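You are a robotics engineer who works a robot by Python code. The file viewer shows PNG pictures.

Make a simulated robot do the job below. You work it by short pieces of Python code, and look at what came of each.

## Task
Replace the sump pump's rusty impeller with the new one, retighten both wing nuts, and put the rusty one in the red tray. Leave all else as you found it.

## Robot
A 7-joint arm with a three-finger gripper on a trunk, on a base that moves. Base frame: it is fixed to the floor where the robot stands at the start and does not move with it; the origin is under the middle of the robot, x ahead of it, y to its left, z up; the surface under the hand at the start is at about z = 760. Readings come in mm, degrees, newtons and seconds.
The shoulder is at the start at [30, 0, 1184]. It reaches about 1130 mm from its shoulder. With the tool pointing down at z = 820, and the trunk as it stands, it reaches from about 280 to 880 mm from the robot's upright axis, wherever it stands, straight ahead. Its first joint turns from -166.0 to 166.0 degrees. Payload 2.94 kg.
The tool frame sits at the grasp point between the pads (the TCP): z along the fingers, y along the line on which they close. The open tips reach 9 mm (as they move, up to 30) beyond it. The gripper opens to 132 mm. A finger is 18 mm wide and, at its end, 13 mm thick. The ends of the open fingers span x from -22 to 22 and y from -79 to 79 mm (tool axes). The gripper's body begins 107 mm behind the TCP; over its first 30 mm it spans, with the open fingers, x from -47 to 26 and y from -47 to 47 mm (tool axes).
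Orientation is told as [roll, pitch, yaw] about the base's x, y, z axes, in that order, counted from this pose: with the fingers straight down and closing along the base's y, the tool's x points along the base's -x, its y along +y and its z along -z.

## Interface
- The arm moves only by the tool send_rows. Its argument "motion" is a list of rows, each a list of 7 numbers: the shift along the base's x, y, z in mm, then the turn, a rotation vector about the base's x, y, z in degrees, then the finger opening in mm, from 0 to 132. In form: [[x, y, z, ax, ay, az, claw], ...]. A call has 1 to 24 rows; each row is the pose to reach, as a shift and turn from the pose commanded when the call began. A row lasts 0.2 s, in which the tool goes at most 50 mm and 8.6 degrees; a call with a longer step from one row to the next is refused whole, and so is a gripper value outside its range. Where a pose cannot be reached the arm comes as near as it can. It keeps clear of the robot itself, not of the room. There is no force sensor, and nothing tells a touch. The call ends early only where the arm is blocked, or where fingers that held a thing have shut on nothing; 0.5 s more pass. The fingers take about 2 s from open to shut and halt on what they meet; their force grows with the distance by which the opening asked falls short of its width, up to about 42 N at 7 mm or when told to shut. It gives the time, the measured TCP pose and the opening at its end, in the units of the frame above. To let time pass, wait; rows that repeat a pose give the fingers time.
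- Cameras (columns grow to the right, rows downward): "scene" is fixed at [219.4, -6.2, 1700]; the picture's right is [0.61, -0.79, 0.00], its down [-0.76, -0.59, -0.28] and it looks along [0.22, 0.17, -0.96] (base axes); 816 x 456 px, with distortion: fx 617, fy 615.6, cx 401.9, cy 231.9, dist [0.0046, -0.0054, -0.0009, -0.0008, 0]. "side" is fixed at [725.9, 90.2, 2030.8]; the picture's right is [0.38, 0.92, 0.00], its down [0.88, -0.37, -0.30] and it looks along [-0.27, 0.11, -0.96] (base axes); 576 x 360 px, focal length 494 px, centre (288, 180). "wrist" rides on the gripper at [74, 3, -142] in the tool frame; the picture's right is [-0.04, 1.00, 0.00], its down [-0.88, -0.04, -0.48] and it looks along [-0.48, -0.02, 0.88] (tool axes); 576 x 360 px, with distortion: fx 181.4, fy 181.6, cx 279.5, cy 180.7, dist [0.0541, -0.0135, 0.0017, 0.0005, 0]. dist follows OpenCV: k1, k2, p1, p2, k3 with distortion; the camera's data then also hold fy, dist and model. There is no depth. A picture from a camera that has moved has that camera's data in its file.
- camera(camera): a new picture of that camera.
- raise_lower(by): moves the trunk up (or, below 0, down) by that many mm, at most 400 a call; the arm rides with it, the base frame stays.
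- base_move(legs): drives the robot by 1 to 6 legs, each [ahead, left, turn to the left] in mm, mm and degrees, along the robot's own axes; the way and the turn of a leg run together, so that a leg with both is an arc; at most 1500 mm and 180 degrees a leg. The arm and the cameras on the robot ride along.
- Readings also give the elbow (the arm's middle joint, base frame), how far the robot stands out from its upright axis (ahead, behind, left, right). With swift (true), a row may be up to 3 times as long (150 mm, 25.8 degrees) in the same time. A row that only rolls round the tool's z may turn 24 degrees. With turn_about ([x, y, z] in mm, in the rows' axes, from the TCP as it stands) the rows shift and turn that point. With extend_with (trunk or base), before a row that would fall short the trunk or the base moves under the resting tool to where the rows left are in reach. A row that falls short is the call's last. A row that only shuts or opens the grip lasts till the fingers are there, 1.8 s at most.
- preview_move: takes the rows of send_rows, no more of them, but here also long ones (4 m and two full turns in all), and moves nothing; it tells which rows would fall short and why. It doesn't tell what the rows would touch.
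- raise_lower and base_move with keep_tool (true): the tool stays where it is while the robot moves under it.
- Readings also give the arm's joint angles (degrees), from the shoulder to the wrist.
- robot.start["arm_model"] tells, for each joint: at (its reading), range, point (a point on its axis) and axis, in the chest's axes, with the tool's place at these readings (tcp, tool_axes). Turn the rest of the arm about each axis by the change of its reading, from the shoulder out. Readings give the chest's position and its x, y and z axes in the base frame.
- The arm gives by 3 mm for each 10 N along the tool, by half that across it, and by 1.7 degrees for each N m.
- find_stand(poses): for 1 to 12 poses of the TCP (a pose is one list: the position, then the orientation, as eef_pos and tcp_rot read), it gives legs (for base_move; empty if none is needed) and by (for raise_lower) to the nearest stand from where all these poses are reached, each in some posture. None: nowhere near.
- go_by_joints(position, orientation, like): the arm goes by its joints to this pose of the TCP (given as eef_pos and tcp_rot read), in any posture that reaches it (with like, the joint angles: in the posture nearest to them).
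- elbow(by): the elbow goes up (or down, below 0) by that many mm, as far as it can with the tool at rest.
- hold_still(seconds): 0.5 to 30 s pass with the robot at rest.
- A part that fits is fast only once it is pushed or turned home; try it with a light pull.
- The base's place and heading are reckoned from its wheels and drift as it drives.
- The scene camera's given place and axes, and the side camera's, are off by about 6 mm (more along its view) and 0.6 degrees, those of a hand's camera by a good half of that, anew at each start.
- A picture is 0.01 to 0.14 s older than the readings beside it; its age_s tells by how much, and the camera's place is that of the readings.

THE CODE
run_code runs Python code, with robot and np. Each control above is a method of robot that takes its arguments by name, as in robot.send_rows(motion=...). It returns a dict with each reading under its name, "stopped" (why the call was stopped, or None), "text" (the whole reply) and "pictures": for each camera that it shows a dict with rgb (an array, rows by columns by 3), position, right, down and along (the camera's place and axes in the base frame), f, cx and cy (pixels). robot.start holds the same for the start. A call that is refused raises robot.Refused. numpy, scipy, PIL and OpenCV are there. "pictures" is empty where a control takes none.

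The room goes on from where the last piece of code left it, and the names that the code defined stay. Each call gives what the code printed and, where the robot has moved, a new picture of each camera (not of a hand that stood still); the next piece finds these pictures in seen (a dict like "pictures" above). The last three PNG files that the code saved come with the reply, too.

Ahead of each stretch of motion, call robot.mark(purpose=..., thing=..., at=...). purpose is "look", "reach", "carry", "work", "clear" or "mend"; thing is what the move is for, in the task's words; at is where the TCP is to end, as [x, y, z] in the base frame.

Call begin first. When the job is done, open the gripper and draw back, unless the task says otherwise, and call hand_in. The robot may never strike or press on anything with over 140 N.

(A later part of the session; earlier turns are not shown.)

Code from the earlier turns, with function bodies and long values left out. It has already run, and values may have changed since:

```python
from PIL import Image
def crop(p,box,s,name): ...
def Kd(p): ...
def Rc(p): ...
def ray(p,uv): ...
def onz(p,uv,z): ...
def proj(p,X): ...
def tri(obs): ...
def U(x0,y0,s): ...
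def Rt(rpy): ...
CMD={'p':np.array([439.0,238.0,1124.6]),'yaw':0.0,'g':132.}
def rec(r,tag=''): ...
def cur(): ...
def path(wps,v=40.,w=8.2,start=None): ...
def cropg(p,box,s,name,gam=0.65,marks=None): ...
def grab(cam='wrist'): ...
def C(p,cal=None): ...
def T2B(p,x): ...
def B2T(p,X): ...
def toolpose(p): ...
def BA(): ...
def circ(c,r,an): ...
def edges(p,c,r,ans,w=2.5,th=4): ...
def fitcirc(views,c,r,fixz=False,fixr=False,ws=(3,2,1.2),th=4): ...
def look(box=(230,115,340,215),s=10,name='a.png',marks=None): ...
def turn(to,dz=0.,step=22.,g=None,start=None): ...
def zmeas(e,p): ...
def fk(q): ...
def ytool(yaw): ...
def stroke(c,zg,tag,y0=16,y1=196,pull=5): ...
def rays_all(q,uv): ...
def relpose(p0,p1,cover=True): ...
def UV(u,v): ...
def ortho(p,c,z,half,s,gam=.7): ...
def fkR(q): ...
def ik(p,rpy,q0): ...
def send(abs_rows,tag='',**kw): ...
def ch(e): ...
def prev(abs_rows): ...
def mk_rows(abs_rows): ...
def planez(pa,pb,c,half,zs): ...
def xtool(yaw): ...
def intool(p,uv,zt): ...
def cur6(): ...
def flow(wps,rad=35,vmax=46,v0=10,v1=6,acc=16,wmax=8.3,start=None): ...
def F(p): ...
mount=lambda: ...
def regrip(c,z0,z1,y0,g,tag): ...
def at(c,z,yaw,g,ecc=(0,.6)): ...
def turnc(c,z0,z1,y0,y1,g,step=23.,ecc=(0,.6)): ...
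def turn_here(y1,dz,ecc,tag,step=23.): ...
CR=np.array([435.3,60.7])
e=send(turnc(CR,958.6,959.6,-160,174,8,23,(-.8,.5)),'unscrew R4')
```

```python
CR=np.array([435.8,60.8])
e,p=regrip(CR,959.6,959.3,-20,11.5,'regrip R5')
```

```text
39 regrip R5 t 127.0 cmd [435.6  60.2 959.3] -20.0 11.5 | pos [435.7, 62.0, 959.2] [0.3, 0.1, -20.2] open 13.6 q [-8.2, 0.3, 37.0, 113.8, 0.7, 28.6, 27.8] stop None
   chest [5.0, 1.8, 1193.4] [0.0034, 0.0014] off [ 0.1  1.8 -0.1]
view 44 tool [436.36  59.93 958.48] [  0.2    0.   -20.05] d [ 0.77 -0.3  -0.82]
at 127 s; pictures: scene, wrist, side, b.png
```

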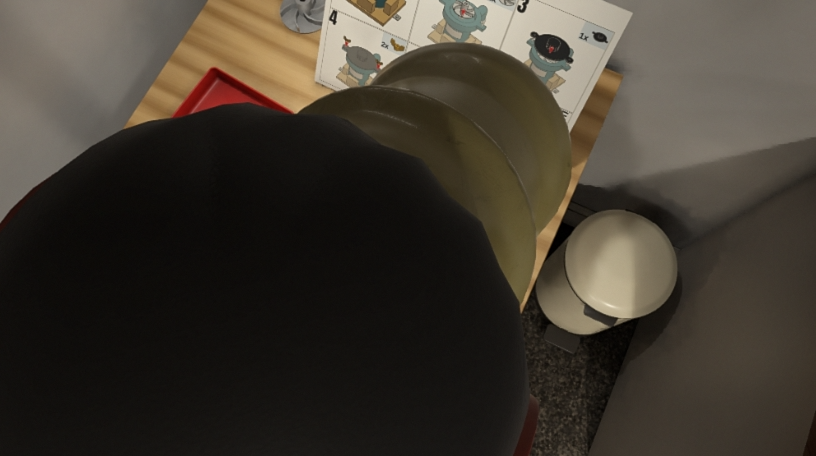

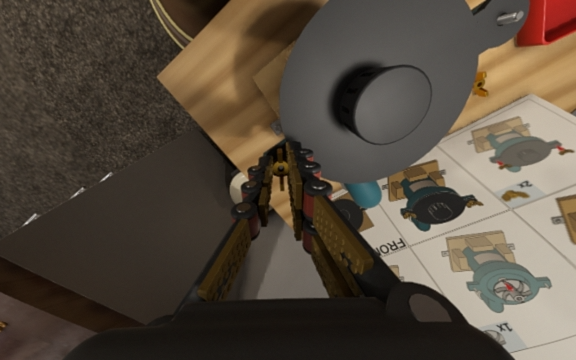

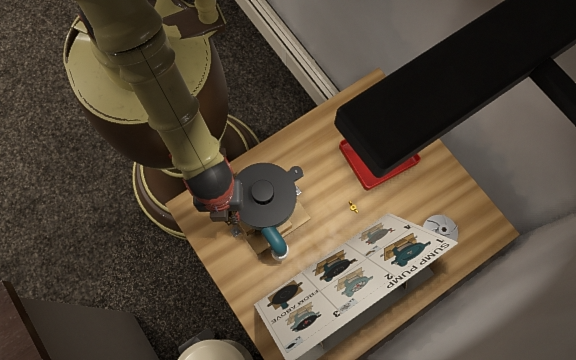

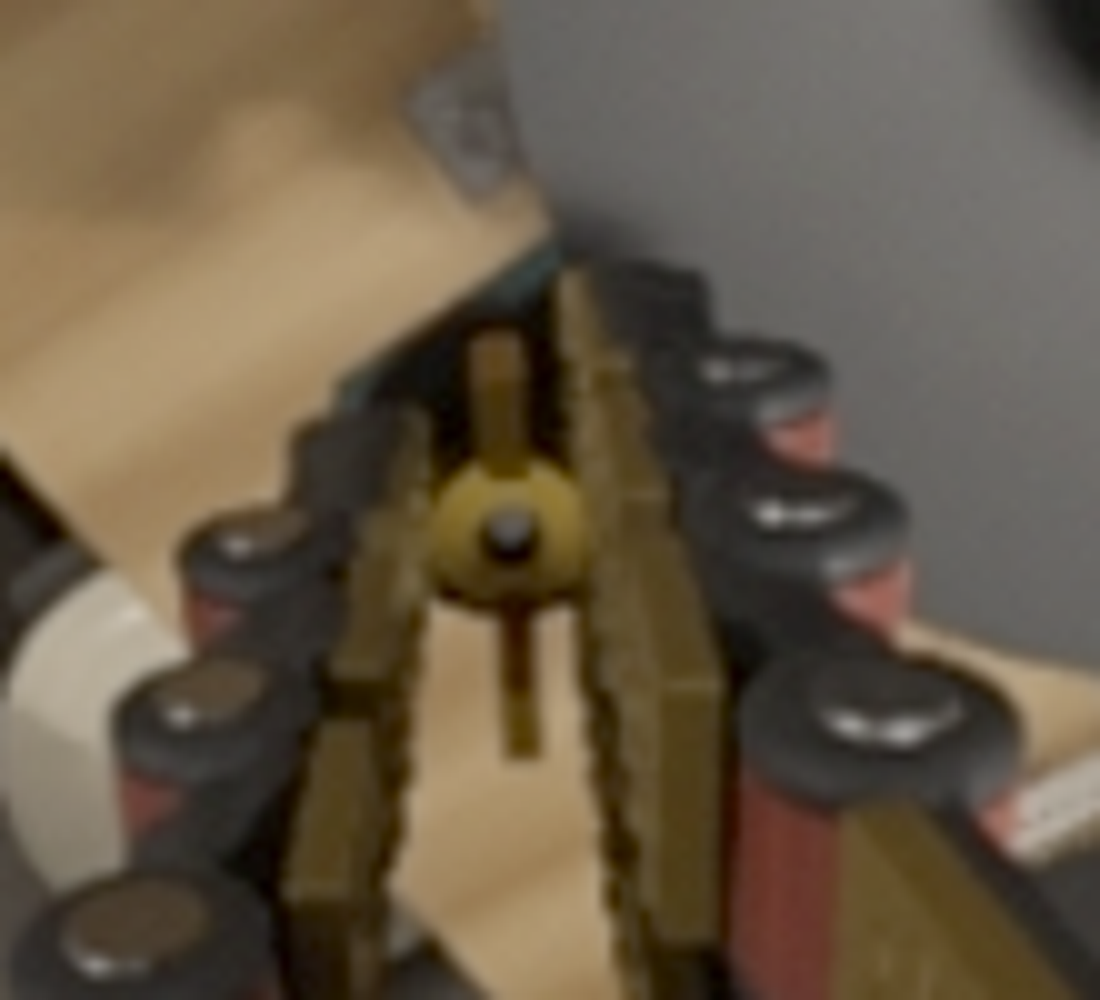

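```python
z0=zmeas(e,p)
CR,e,p=turn_here(175,4.0,(-.4,.6),'unscrew R5');print(CR,'rise',zmeas(e,p)-z0)
```

```text
40 unscrew R5 t 129.6 cmd [436.6  61.2 963.3] 175.0 11.5 | pos [436.8, 62.3, 962.9] [0.1, -0.1, 175.2] open 13.6 q [-8.6, 0.0, 37.0, 113.4, -0.1, 29.5, -166.5] stop None
   chest [5.2, 2.0, 1193.4] [0.0036, 0.0016] off [ 0.2  1.1 -0.4]
view 45 tool [437.61  60.77 961.46] [  0.17   0.01 175.1 ] d [ 0.98 -0.45 -1.84]
[436.17587705  60.66319194] rise 3.3420880624801157
at 130 s; pictures: scene, wrist, side, a.png
```

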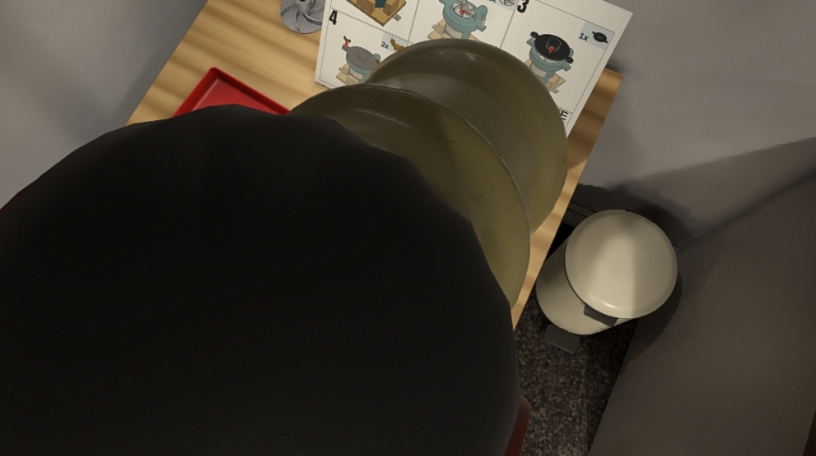

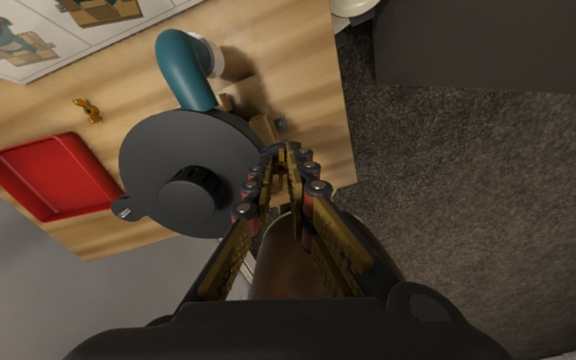

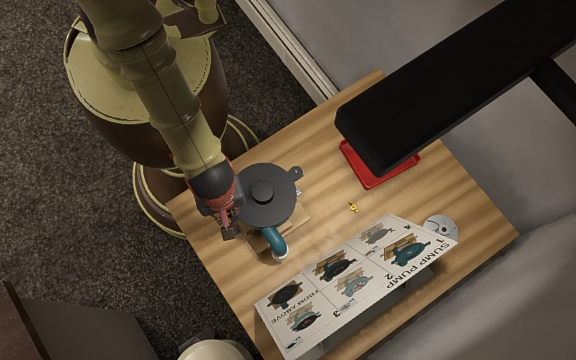

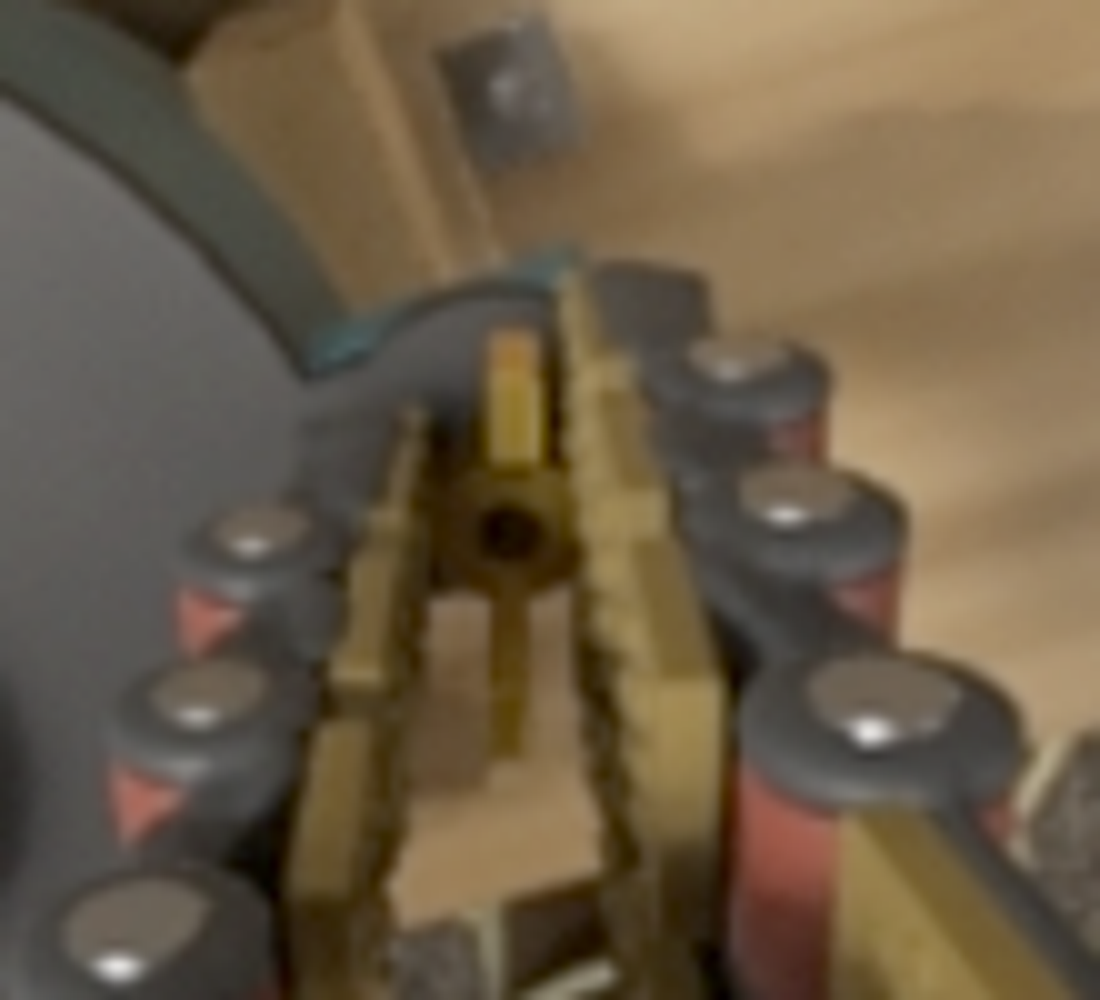

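```python
REF_R=p;xy=CMD['p'][:2].copy();g=11.5
PR=UV(566,198)
robot.mark(purpose='carry',thing='right wing nut',at=[*PR,791])
e=send([[*xy,z,175,g] for z in (965.5,968,971,975,981,988)],'lift R');REF_R2=look(name='b.png')
assert 12.5<e['open']<15 and e['pos'][2]>985
rows=flow([[*xy,1015,175,g],[*PR,1010,192,g],[*PR,791,192,g]],rad=[13,40],vmax=42,v0=8,v1=4,acc=12)
print(len(rows))
e=send(rows,'set R');p=look()
```

```text
41 lift R t 131.1 cmd [436.6  61.2 988. ] 175.0 11.5 | pos [437.2, 63.2, 987.6] [0.2, -0.1, 175.0] open 13.6 q [-8.7, -2.0, 35.2, 113.9, -0.2, 32.9, -166.1] stop None
   chest [4.7, 1.7, 1193.4] [0.0032, 0.0014] off [ 0.6  2.  -0.4]
view 46 tool [437.53  60.72 988.67] [  0.16  -0.08 174.86] d [ 0.9  -0.51  0.67]
16
42 set R t 134.8 cmd [512.5 311.4 791. ] 192.0 11.5 | pos [512.5, 312.2, 790.9] [0.0, -0.2, -168.0] open 13.6 q [-32.8, 35.3, 33.9, 85.1, 0.2, 25.7, -159.3] stop None
   chest [5.9, 4.6, 1193.6] [0.0047, 0.0036] off [ 0.   0.8 -0.1]
view 47 tool [512.84 311.72 791.76] [  -0.02   -0.14 -168.06] d [0.38 0.37 0.76]
at 135 s; pictures: scene, wrist, side, b.png, a.png
```

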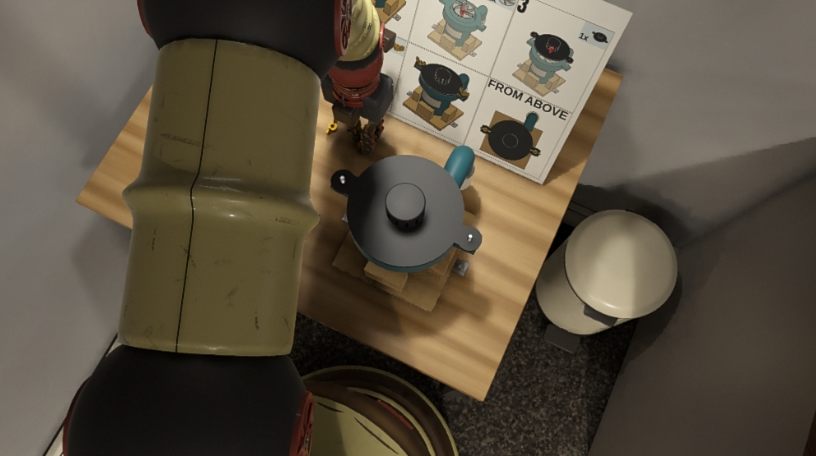

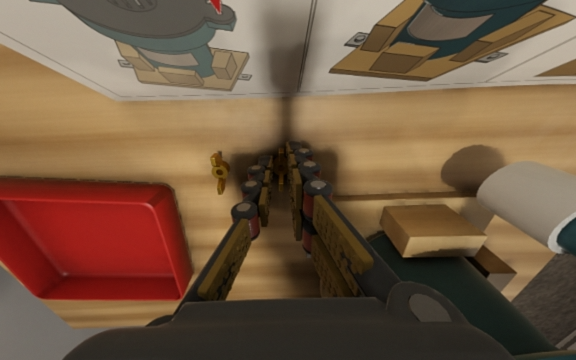

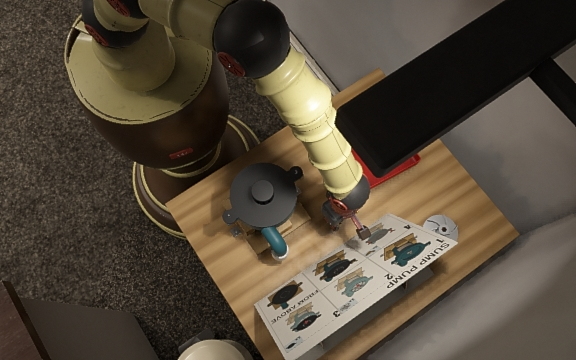

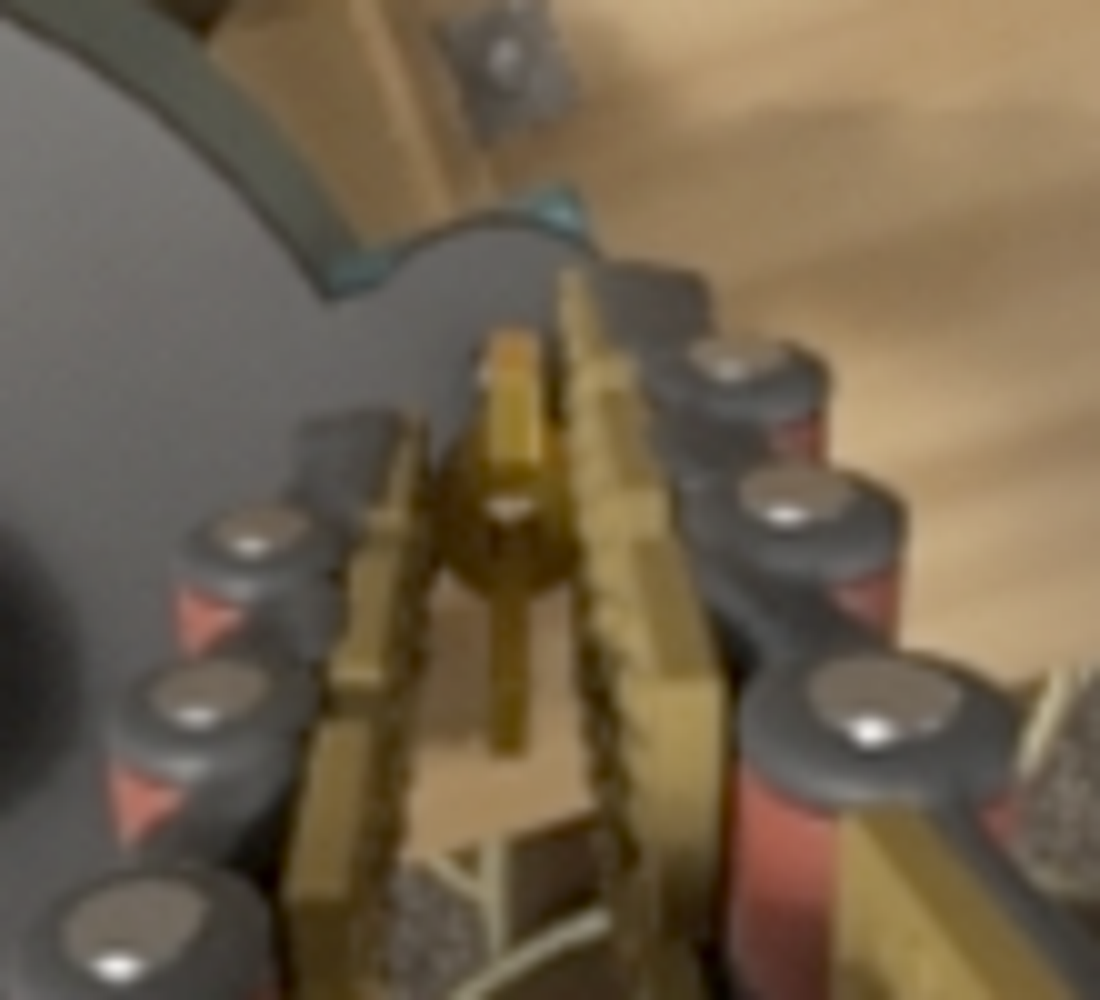

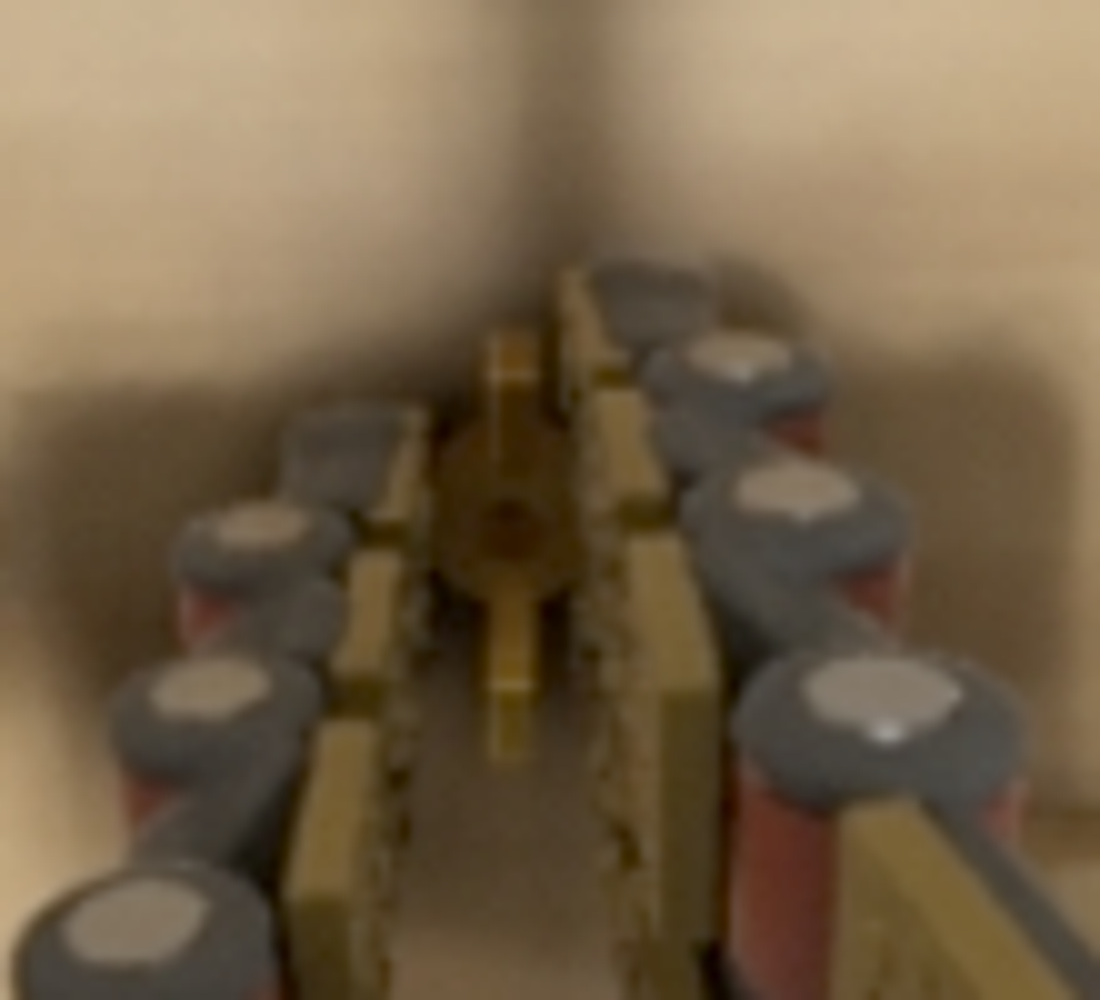

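```python
robot.mark(purpose='clear',thing='right wing nut',at=[*PR,830])
e=send([[*PR,791,192,27]],'rel R');pR_table=look(name='b.png')
KC=np.array([417.0,152.2]);YC=180.;kxy=KC-[.4,.4]-0.3*ytool(YC)
robot.mark(purpose='reach',thing='pump cover',at=[*kxy,958])
rows=flow([[*PR,830,192,27],[*PR,1012,186,66],[*kxy,1015,YC,66],[*kxy,958,YC,66]],rad=[5,45,18],v0=12,v1=6)
e=send(rows,'at knob');pK=look(box=(160,100,410,230),s=5,marks=np.r_[circ([*KC,957],25.3,range(0,360,15)),[[397.4,243.2,936],[436.6,61.3,936]]])
c_,r_=fitcirc([(pK,range(0,360,6))],[*KC,957],25.3,fixz=True);t,R=toolpose(pK);print((c_-t)@R)
```

```text
43 rel R t 135.7 cmd [512.5 311.4 791. ] 192.0 27.0 | pos [512.8, 312.6, 791.0] [0.1, -0.3, -168.0] open 26.8 q [-32.8, 35.4, 33.8, 85.0, 0.2, 25.8, -159.2] stop None
   chest [6.0, 4.6, 1193.5] [0.0047, 0.0036] off [0.3 1.2 0. ]
view 48 tool [513.11 312.07 791.84] [   0.02   -0.2  -168.05] d [0.65 0.72 0.84]
44 at knob t 138.8 cmd [416.6 152.1 958. ] 180.0 66.0 | pos [417.1, 152.5, 956.8] [0.2, -0.2, -179.9] open 65.6 q [-21.6, 2.0, 35.6, 113.7, -0.3, 28.8, -158.3] stop None
   chest [3.4, 3.2, 1193.8] [0.0032, 0.0019] off [ 0.5  0.4 -1.2]
view 49 tool [416.73 151.74 957.7 ] [   0.13   -0.11 -179.98] d [ 0.13 -0.36 -0.3 ]
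circle [416.97 151.9  957.  ] 25.09 n [50] mad 0.09
[ 0.24244667 -0.15719841  0.69836605]
at 139 s; pictures: scene, wrist, side, b.png, a.png
```

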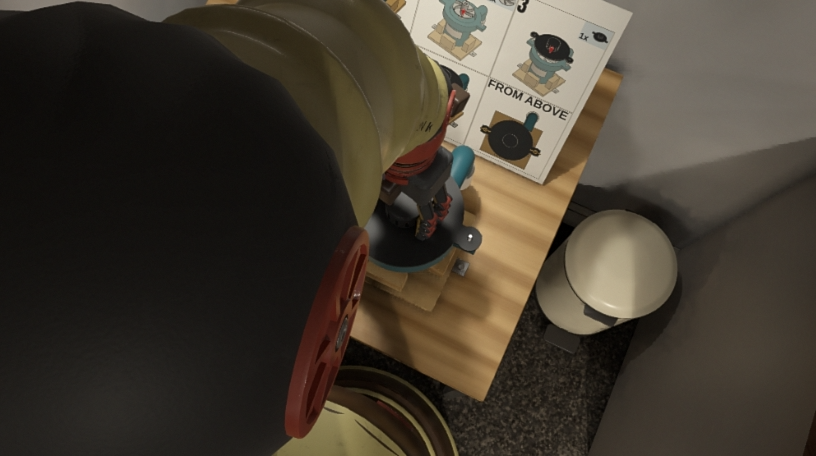

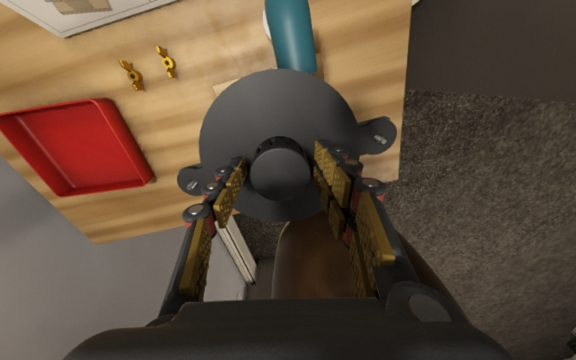

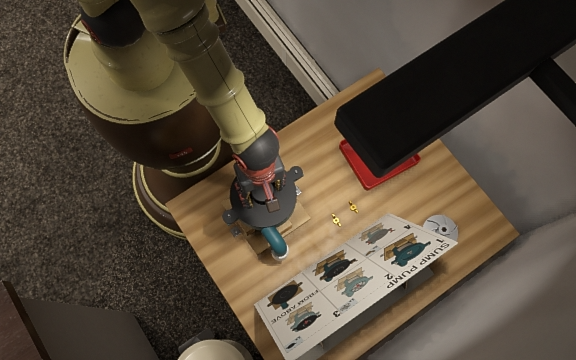

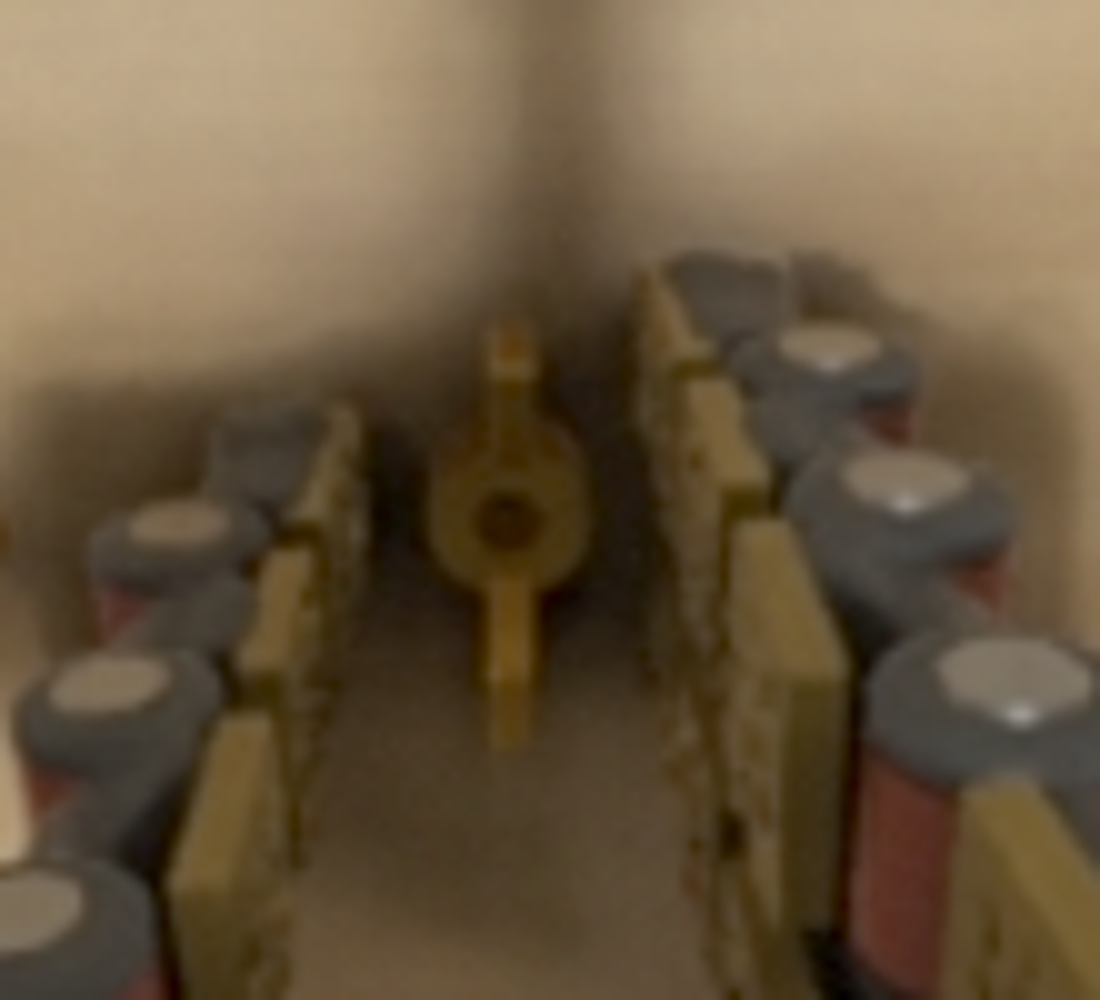

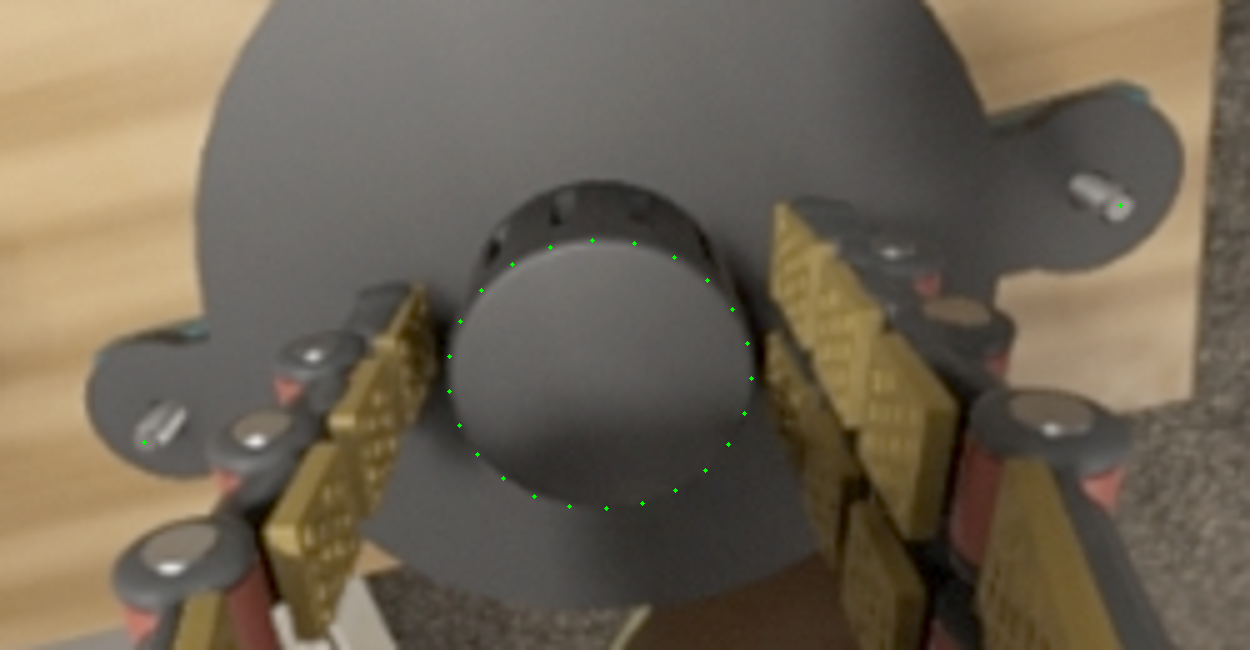

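```python
kxy=kxy+[.1,.4];gC=44.;BX=(160,100,410,230)
e=send([[*kxy,958,YC,66],[*kxy,958,YC,gC]],'grip cover');REF_C0=look(box=BX,s=5,name='b.png')
robot.mark(purpose='carry',thing='pump cover',at=[*UV(345,258),800])
e=send([[*kxy,z,YC,gC] for z in (960,963,967,972,978,984)],'lift cover');REF_C1=look(box=BX,s=5)
Sx=grab('scene');Dx=grab('side')
Image.fromarray(np.hstack([ortho(p,(300,330),762,150,2.2) for p in (Dx,REF_C1)])).save('c.png')
```

```text
45 grip cover t 140.6 cmd [416.7 152.5 958. ] 180.0 44.0 | pos [417.4, 153.2, 957.8] [0.3, -0.2, -179.9] open 50.5 q [-21.7, 3.0, 34.1, 114.3, -0.5, 28.5, -158.0] stop None
   chest [3.6, 3.3, 1193.7] [0.0034, 0.002] off [ 0.7  0.7 -0.2]
view 50 tool [419.5  153.69 958.18] [   0.3    -0.09 -179.95] d [2.8  1.19 0.18]
46 lift cover t 142.1 cmd [416.7 152.5 984. ] 180.0 44.0 | pos [417.7, 152.0, 983.0] [0.3, -0.3, -179.9] open 50.5 q [-21.6, 0.7, 32.4, 115.0, -0.4, 32.0, -158.1] stop None
   chest [3.4, 3.2, 1193.8] [0.0032, 0.002] off [ 1.  -0.5 -1. ]
view 51 tool [416.54 152.1  984.42] [   0.22   -0.19 -179.97] d [-0.16 -0.4   0.42]
at 142 s; pictures: scene, wrist, side, b.png, a.png, c.png
```

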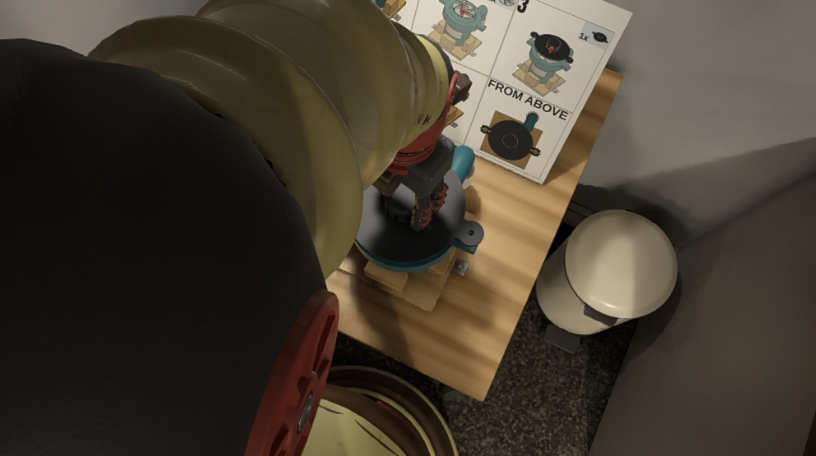

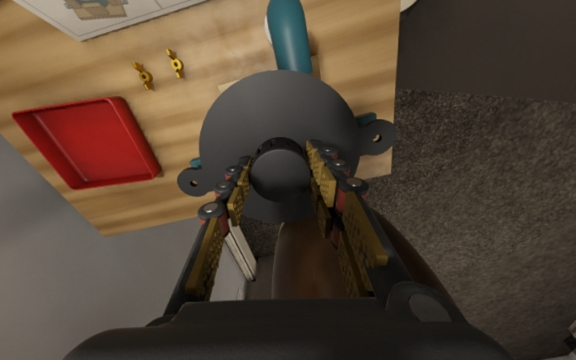

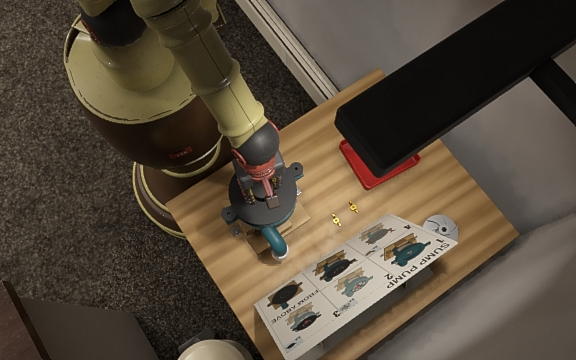

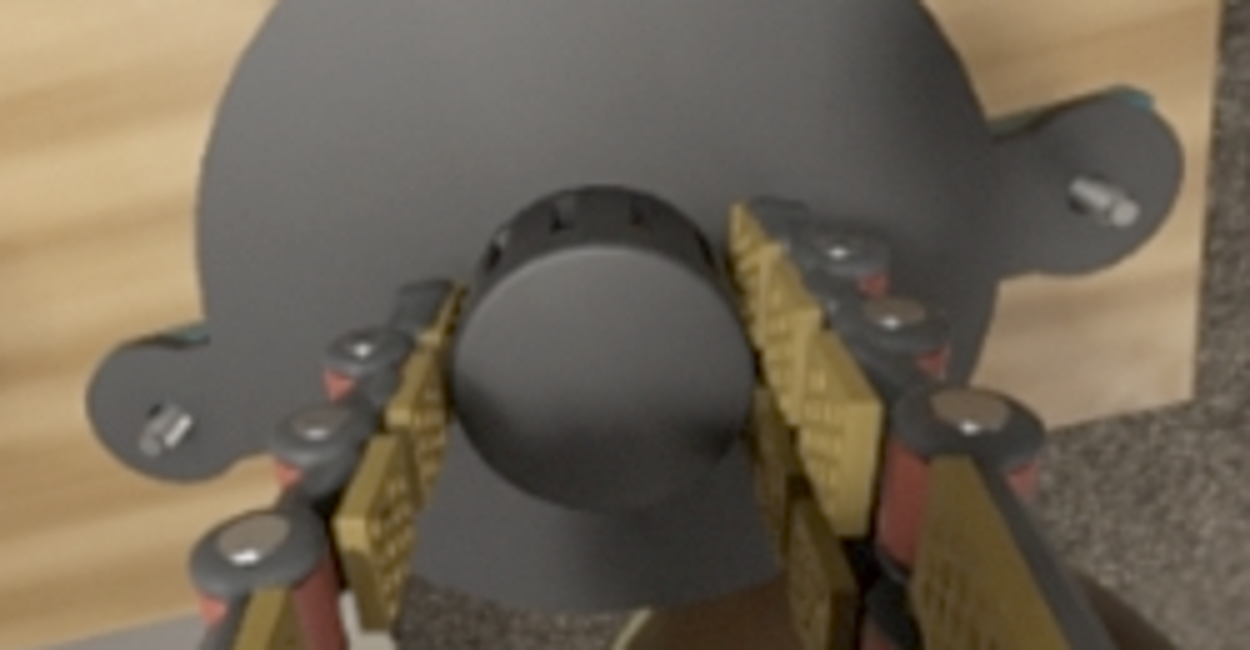

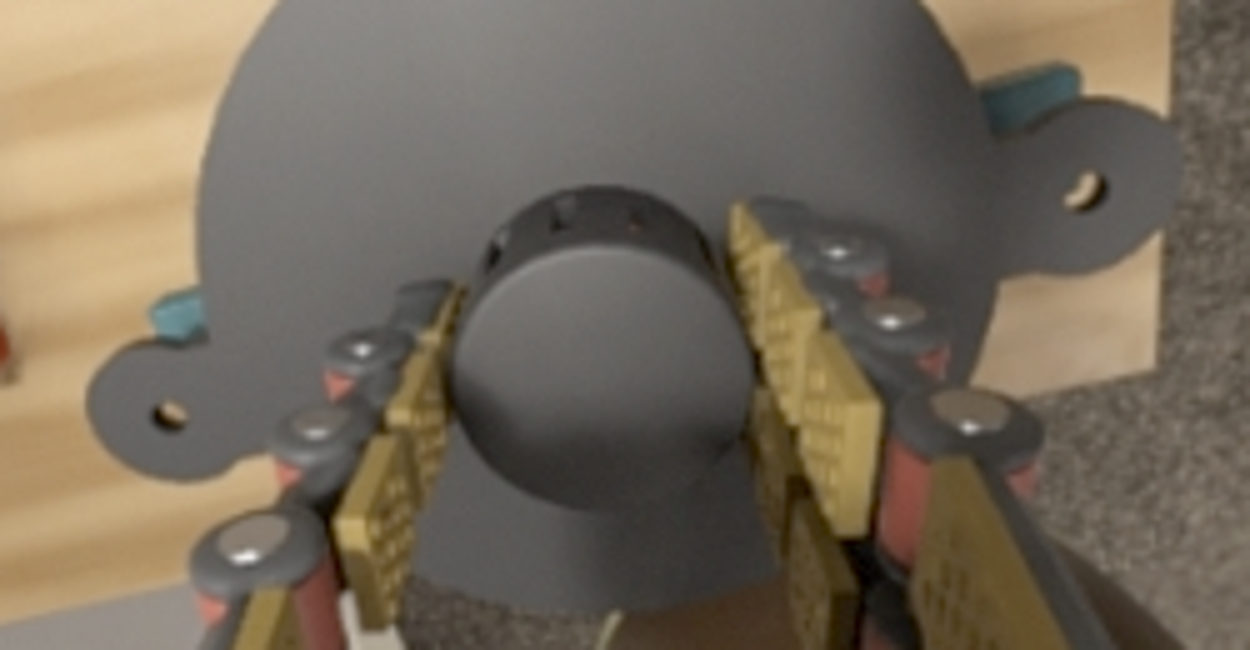

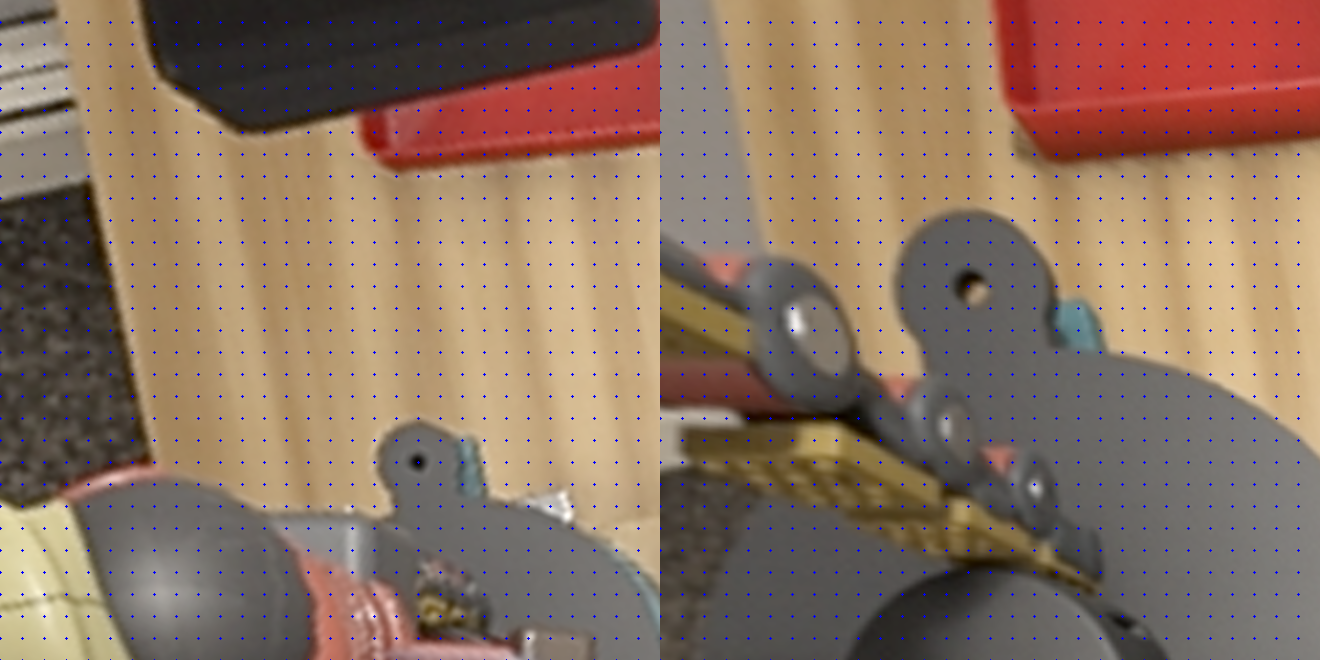

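```python
PC=UV(343,267)
rows=flow([[*kxy,1025,YC,gC],[*PC,1018,YC,gC],[*PC,798,YC,gC]],rad=[14,35],vmax=44,v0=9,v1=3.5,acc=11)
e=send(rows,'set cover');pC=look(box=BX,s=5)
Sx=grab('scene');Dx=grab('side');cropg(Sx,(320,140,500,290),7,'b.png');cropg(Dx,(215,150,315,250),10,'c.png')
```

```text
47 set cover t 145.7 cmd [280.  332.5 798. ] 180.0 44.0 | pos [279.4, 334.5, 797.1] [0.4, 0.0, -180.0] open 50.5 q [-53.1, 19.6, 44.4, 105.1, -0.5, 11.0, -126.5] stop None
   chest [2.7, 5.4, 1194.1] [0.0028, 0.0039] off [-0.6  2.  -0.9]
view 52 tool [281.42 332.06 797.42] [   0.35   -0.11 -179.95] d [ 1.43 -0.41 -0.58]
at 146 s; pictures: scene, wrist, side, a.png, b.png, c.png
```

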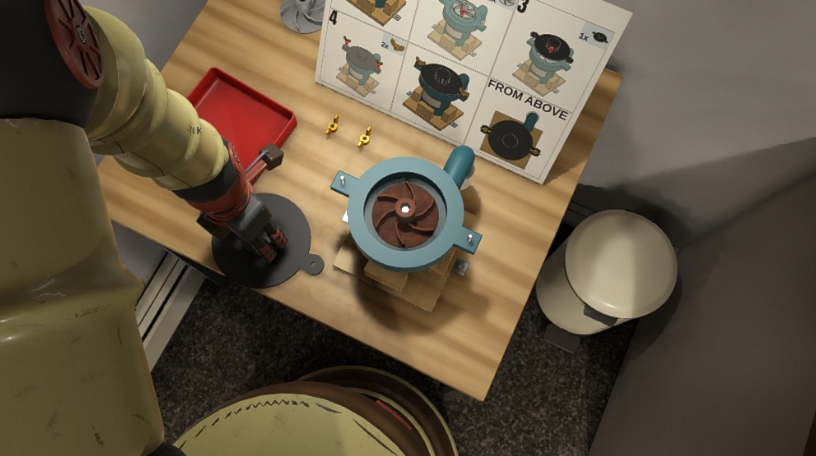

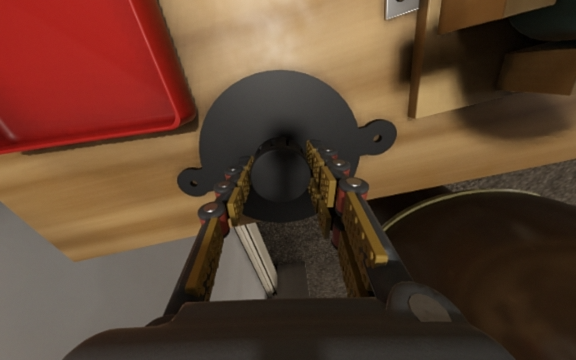

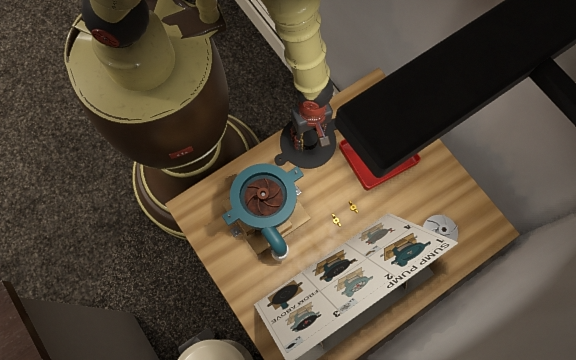

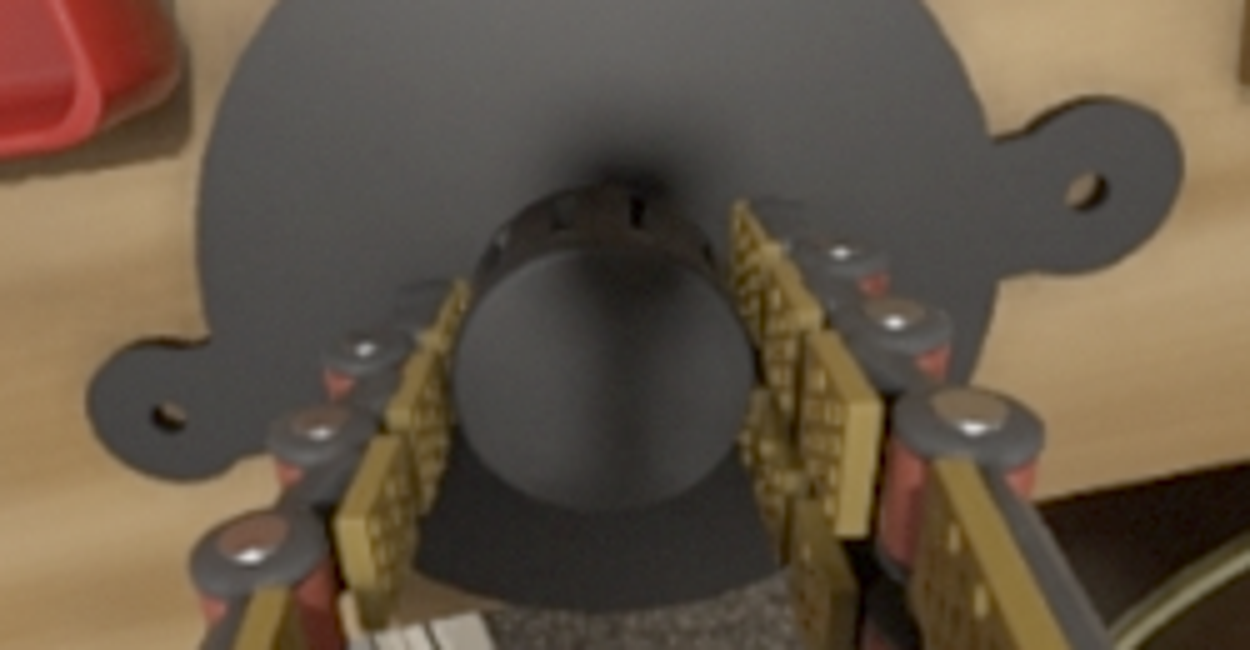

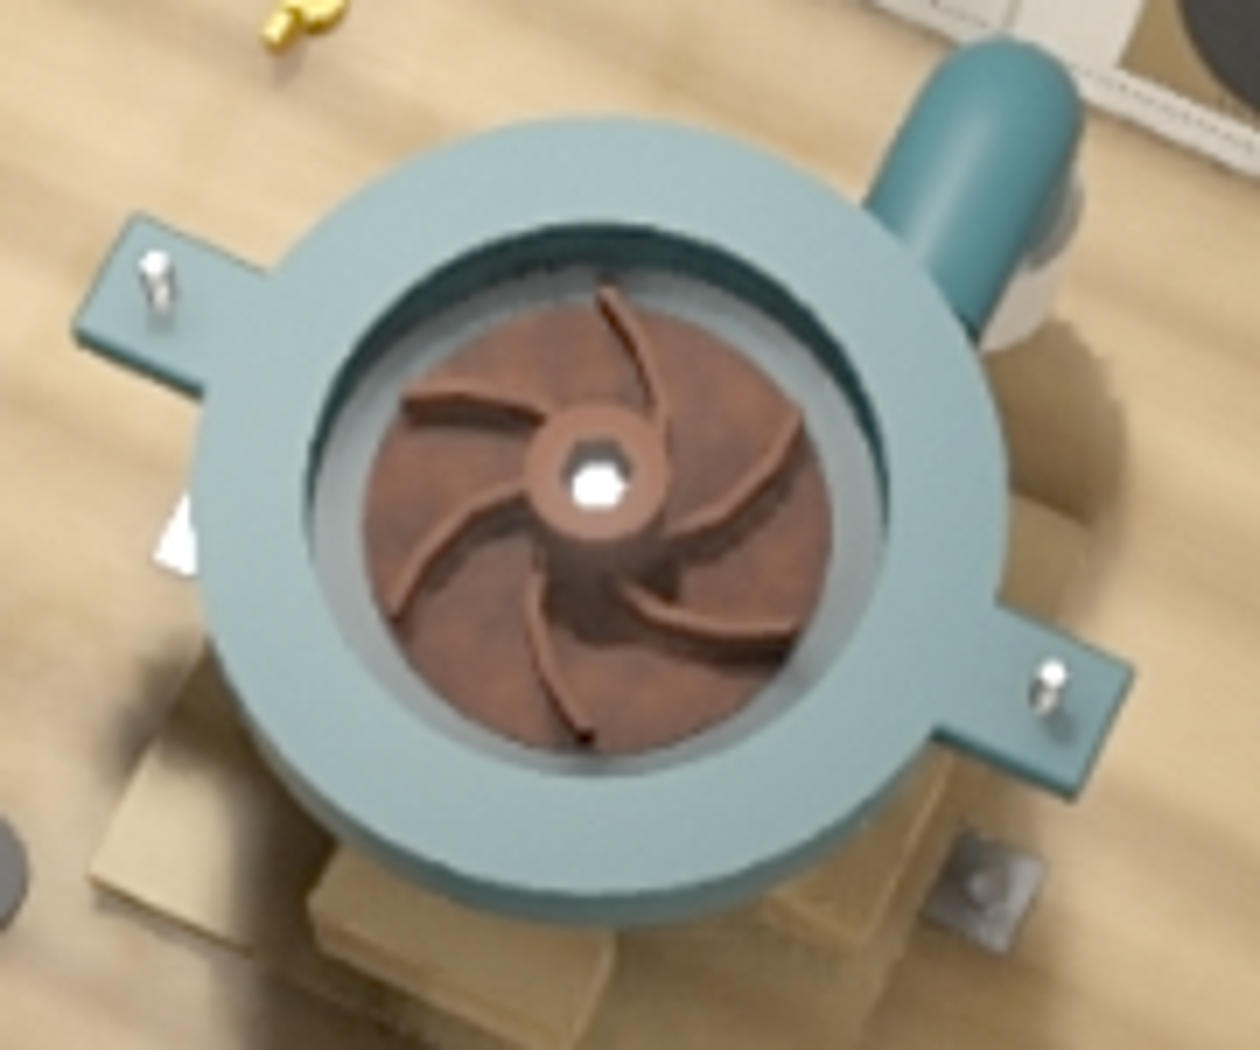

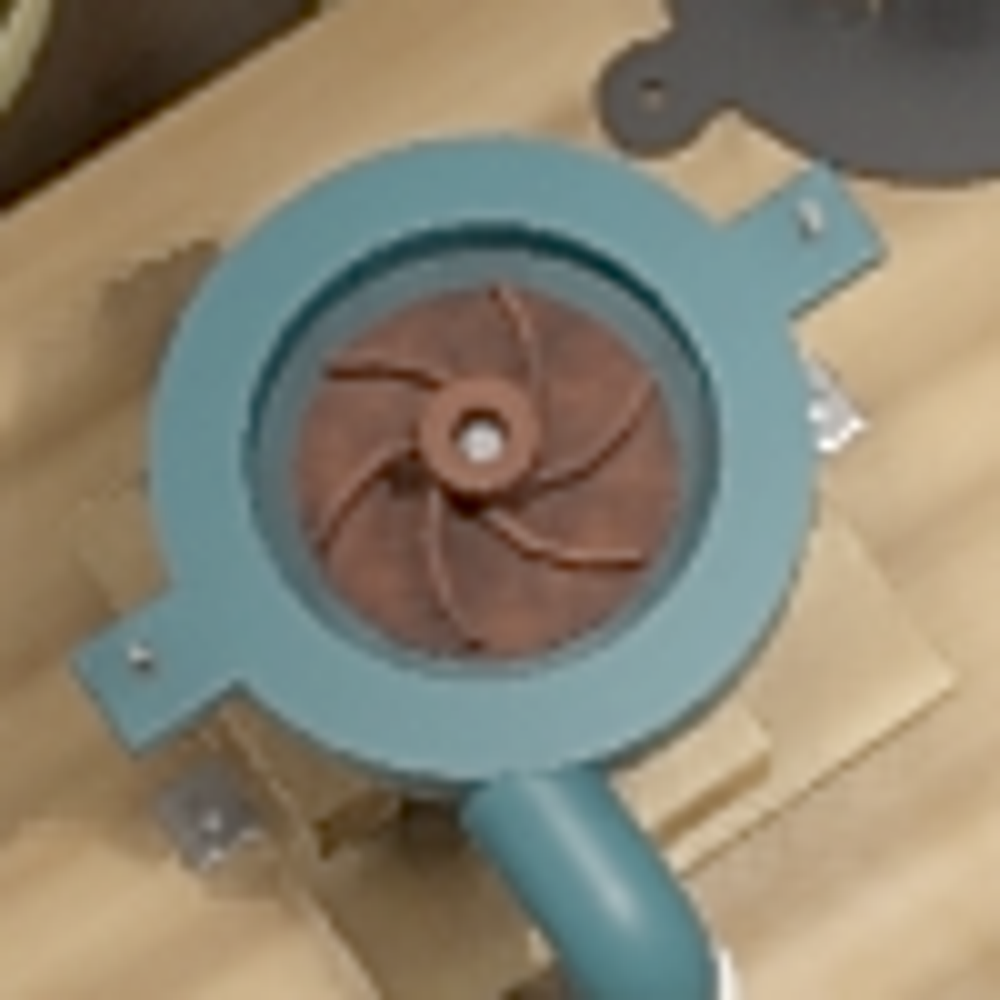

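```python
robot.mark(purpose='clear',thing='pump cover',at=[*PC,850])
e=send([[*PC,797,YC,gC],[*PC,797,YC,64]],'rel cover');pC2=look(box=BX,s=5,name='c.png')
S_old=grab('scene');D_old=grab('side')
s3=U(320,140,7);d3=U(215,150,10)
print('hub top',tri([(C(S_old),s3(596,472)),(C(D_old),d3(479,433))]))
print('shaft top',tri([(C(S_old),s3(597,484)),(C(D_old),d3(480,441))]))
print('studs',tri([(C(S_old),s3(155,263)),(C(D_old),d3(808,212))]),tri([(C(S_old),s3(1052,672)),(C(D_old),d3(140,655))]))
def zon(p,uv,c):
    o,v=ray(C(p),uv);s=((np.array(c[:2])-o[:2])@v[:2])/(v[:2]@v[:2]);return (o+s*v).round(1)
print(zon(S_old,s3(596,472),KC),zon(S_old,s3(597,484),KC),zon(S_old,s3(598,530),KC),zon(S_old,s3(597,500),KC))
A=range(0,360,6)
fitcirc([(S_old,A),(D_old,A)],[*KC,939],13,ws=(1.5,1.2))
fitcirc([(S_old,A),(D_old,A)],[*KC,903],45,ws=(2,1.5))
fitcirc([(S_old,A),(D_old,A)],[*KC,921],55,ws=(1.5,1.2))
Image.fromarray(np.hstack([ortho(p,KC,911,56,6) for p in (S_old,D_old)])).save('a.png')
Image.fromarray(np.hstack([ortho(p,KC,938,16,20) for p in (S_old,D_old)])).save('b.png')
```

```text
48 rel cover t 146.6 cmd [280.  332.5 797. ] 180.0 64.0 | pos [280.0, 332.5, 795.5] [0.1, 0.2, -179.9] open 64.1 q [-53.2, 20.5, 43.0, 106.3, -1.2, 9.9, -125.7] stop None
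   chest [2.7, 5.4, 1194.0] [0.0028, 0.0039] off [ 0.   0.  -1.5]
view 53 tool [281.76 331.94 796.03] [   0.12    0.26 -179.88] d [ 1.76 -0.54 -0.97]
hub top (array([416.9, 152. , 932.4]), [0.4, 0.4])
shaft top (array([416.9, 151.8, 925.6]), [0.3, 0.3])
studs (array([397.8, 242.5, 936.3]), [0.5, 0.5]) (array([436.8,  61.2, 935.6]), [0.3, 0.3])
[416.9 152.4 932.3] [417.  152.2 925. ] [417.2 152.  895.9] [417.  152.2 915.1]
circle [417.18 151.98 932.52] 13.53 n [60, 60] mad 0.24
circle [417.14 151.81 897.77] 46.14 n [60, 60] mad 0.27
circle [417.04 151.88 918.39] 55.72 n [60, 60] mad 0.19
at 147 s; pictures: scene, wrist, side, c.png, a.png, b.png
```

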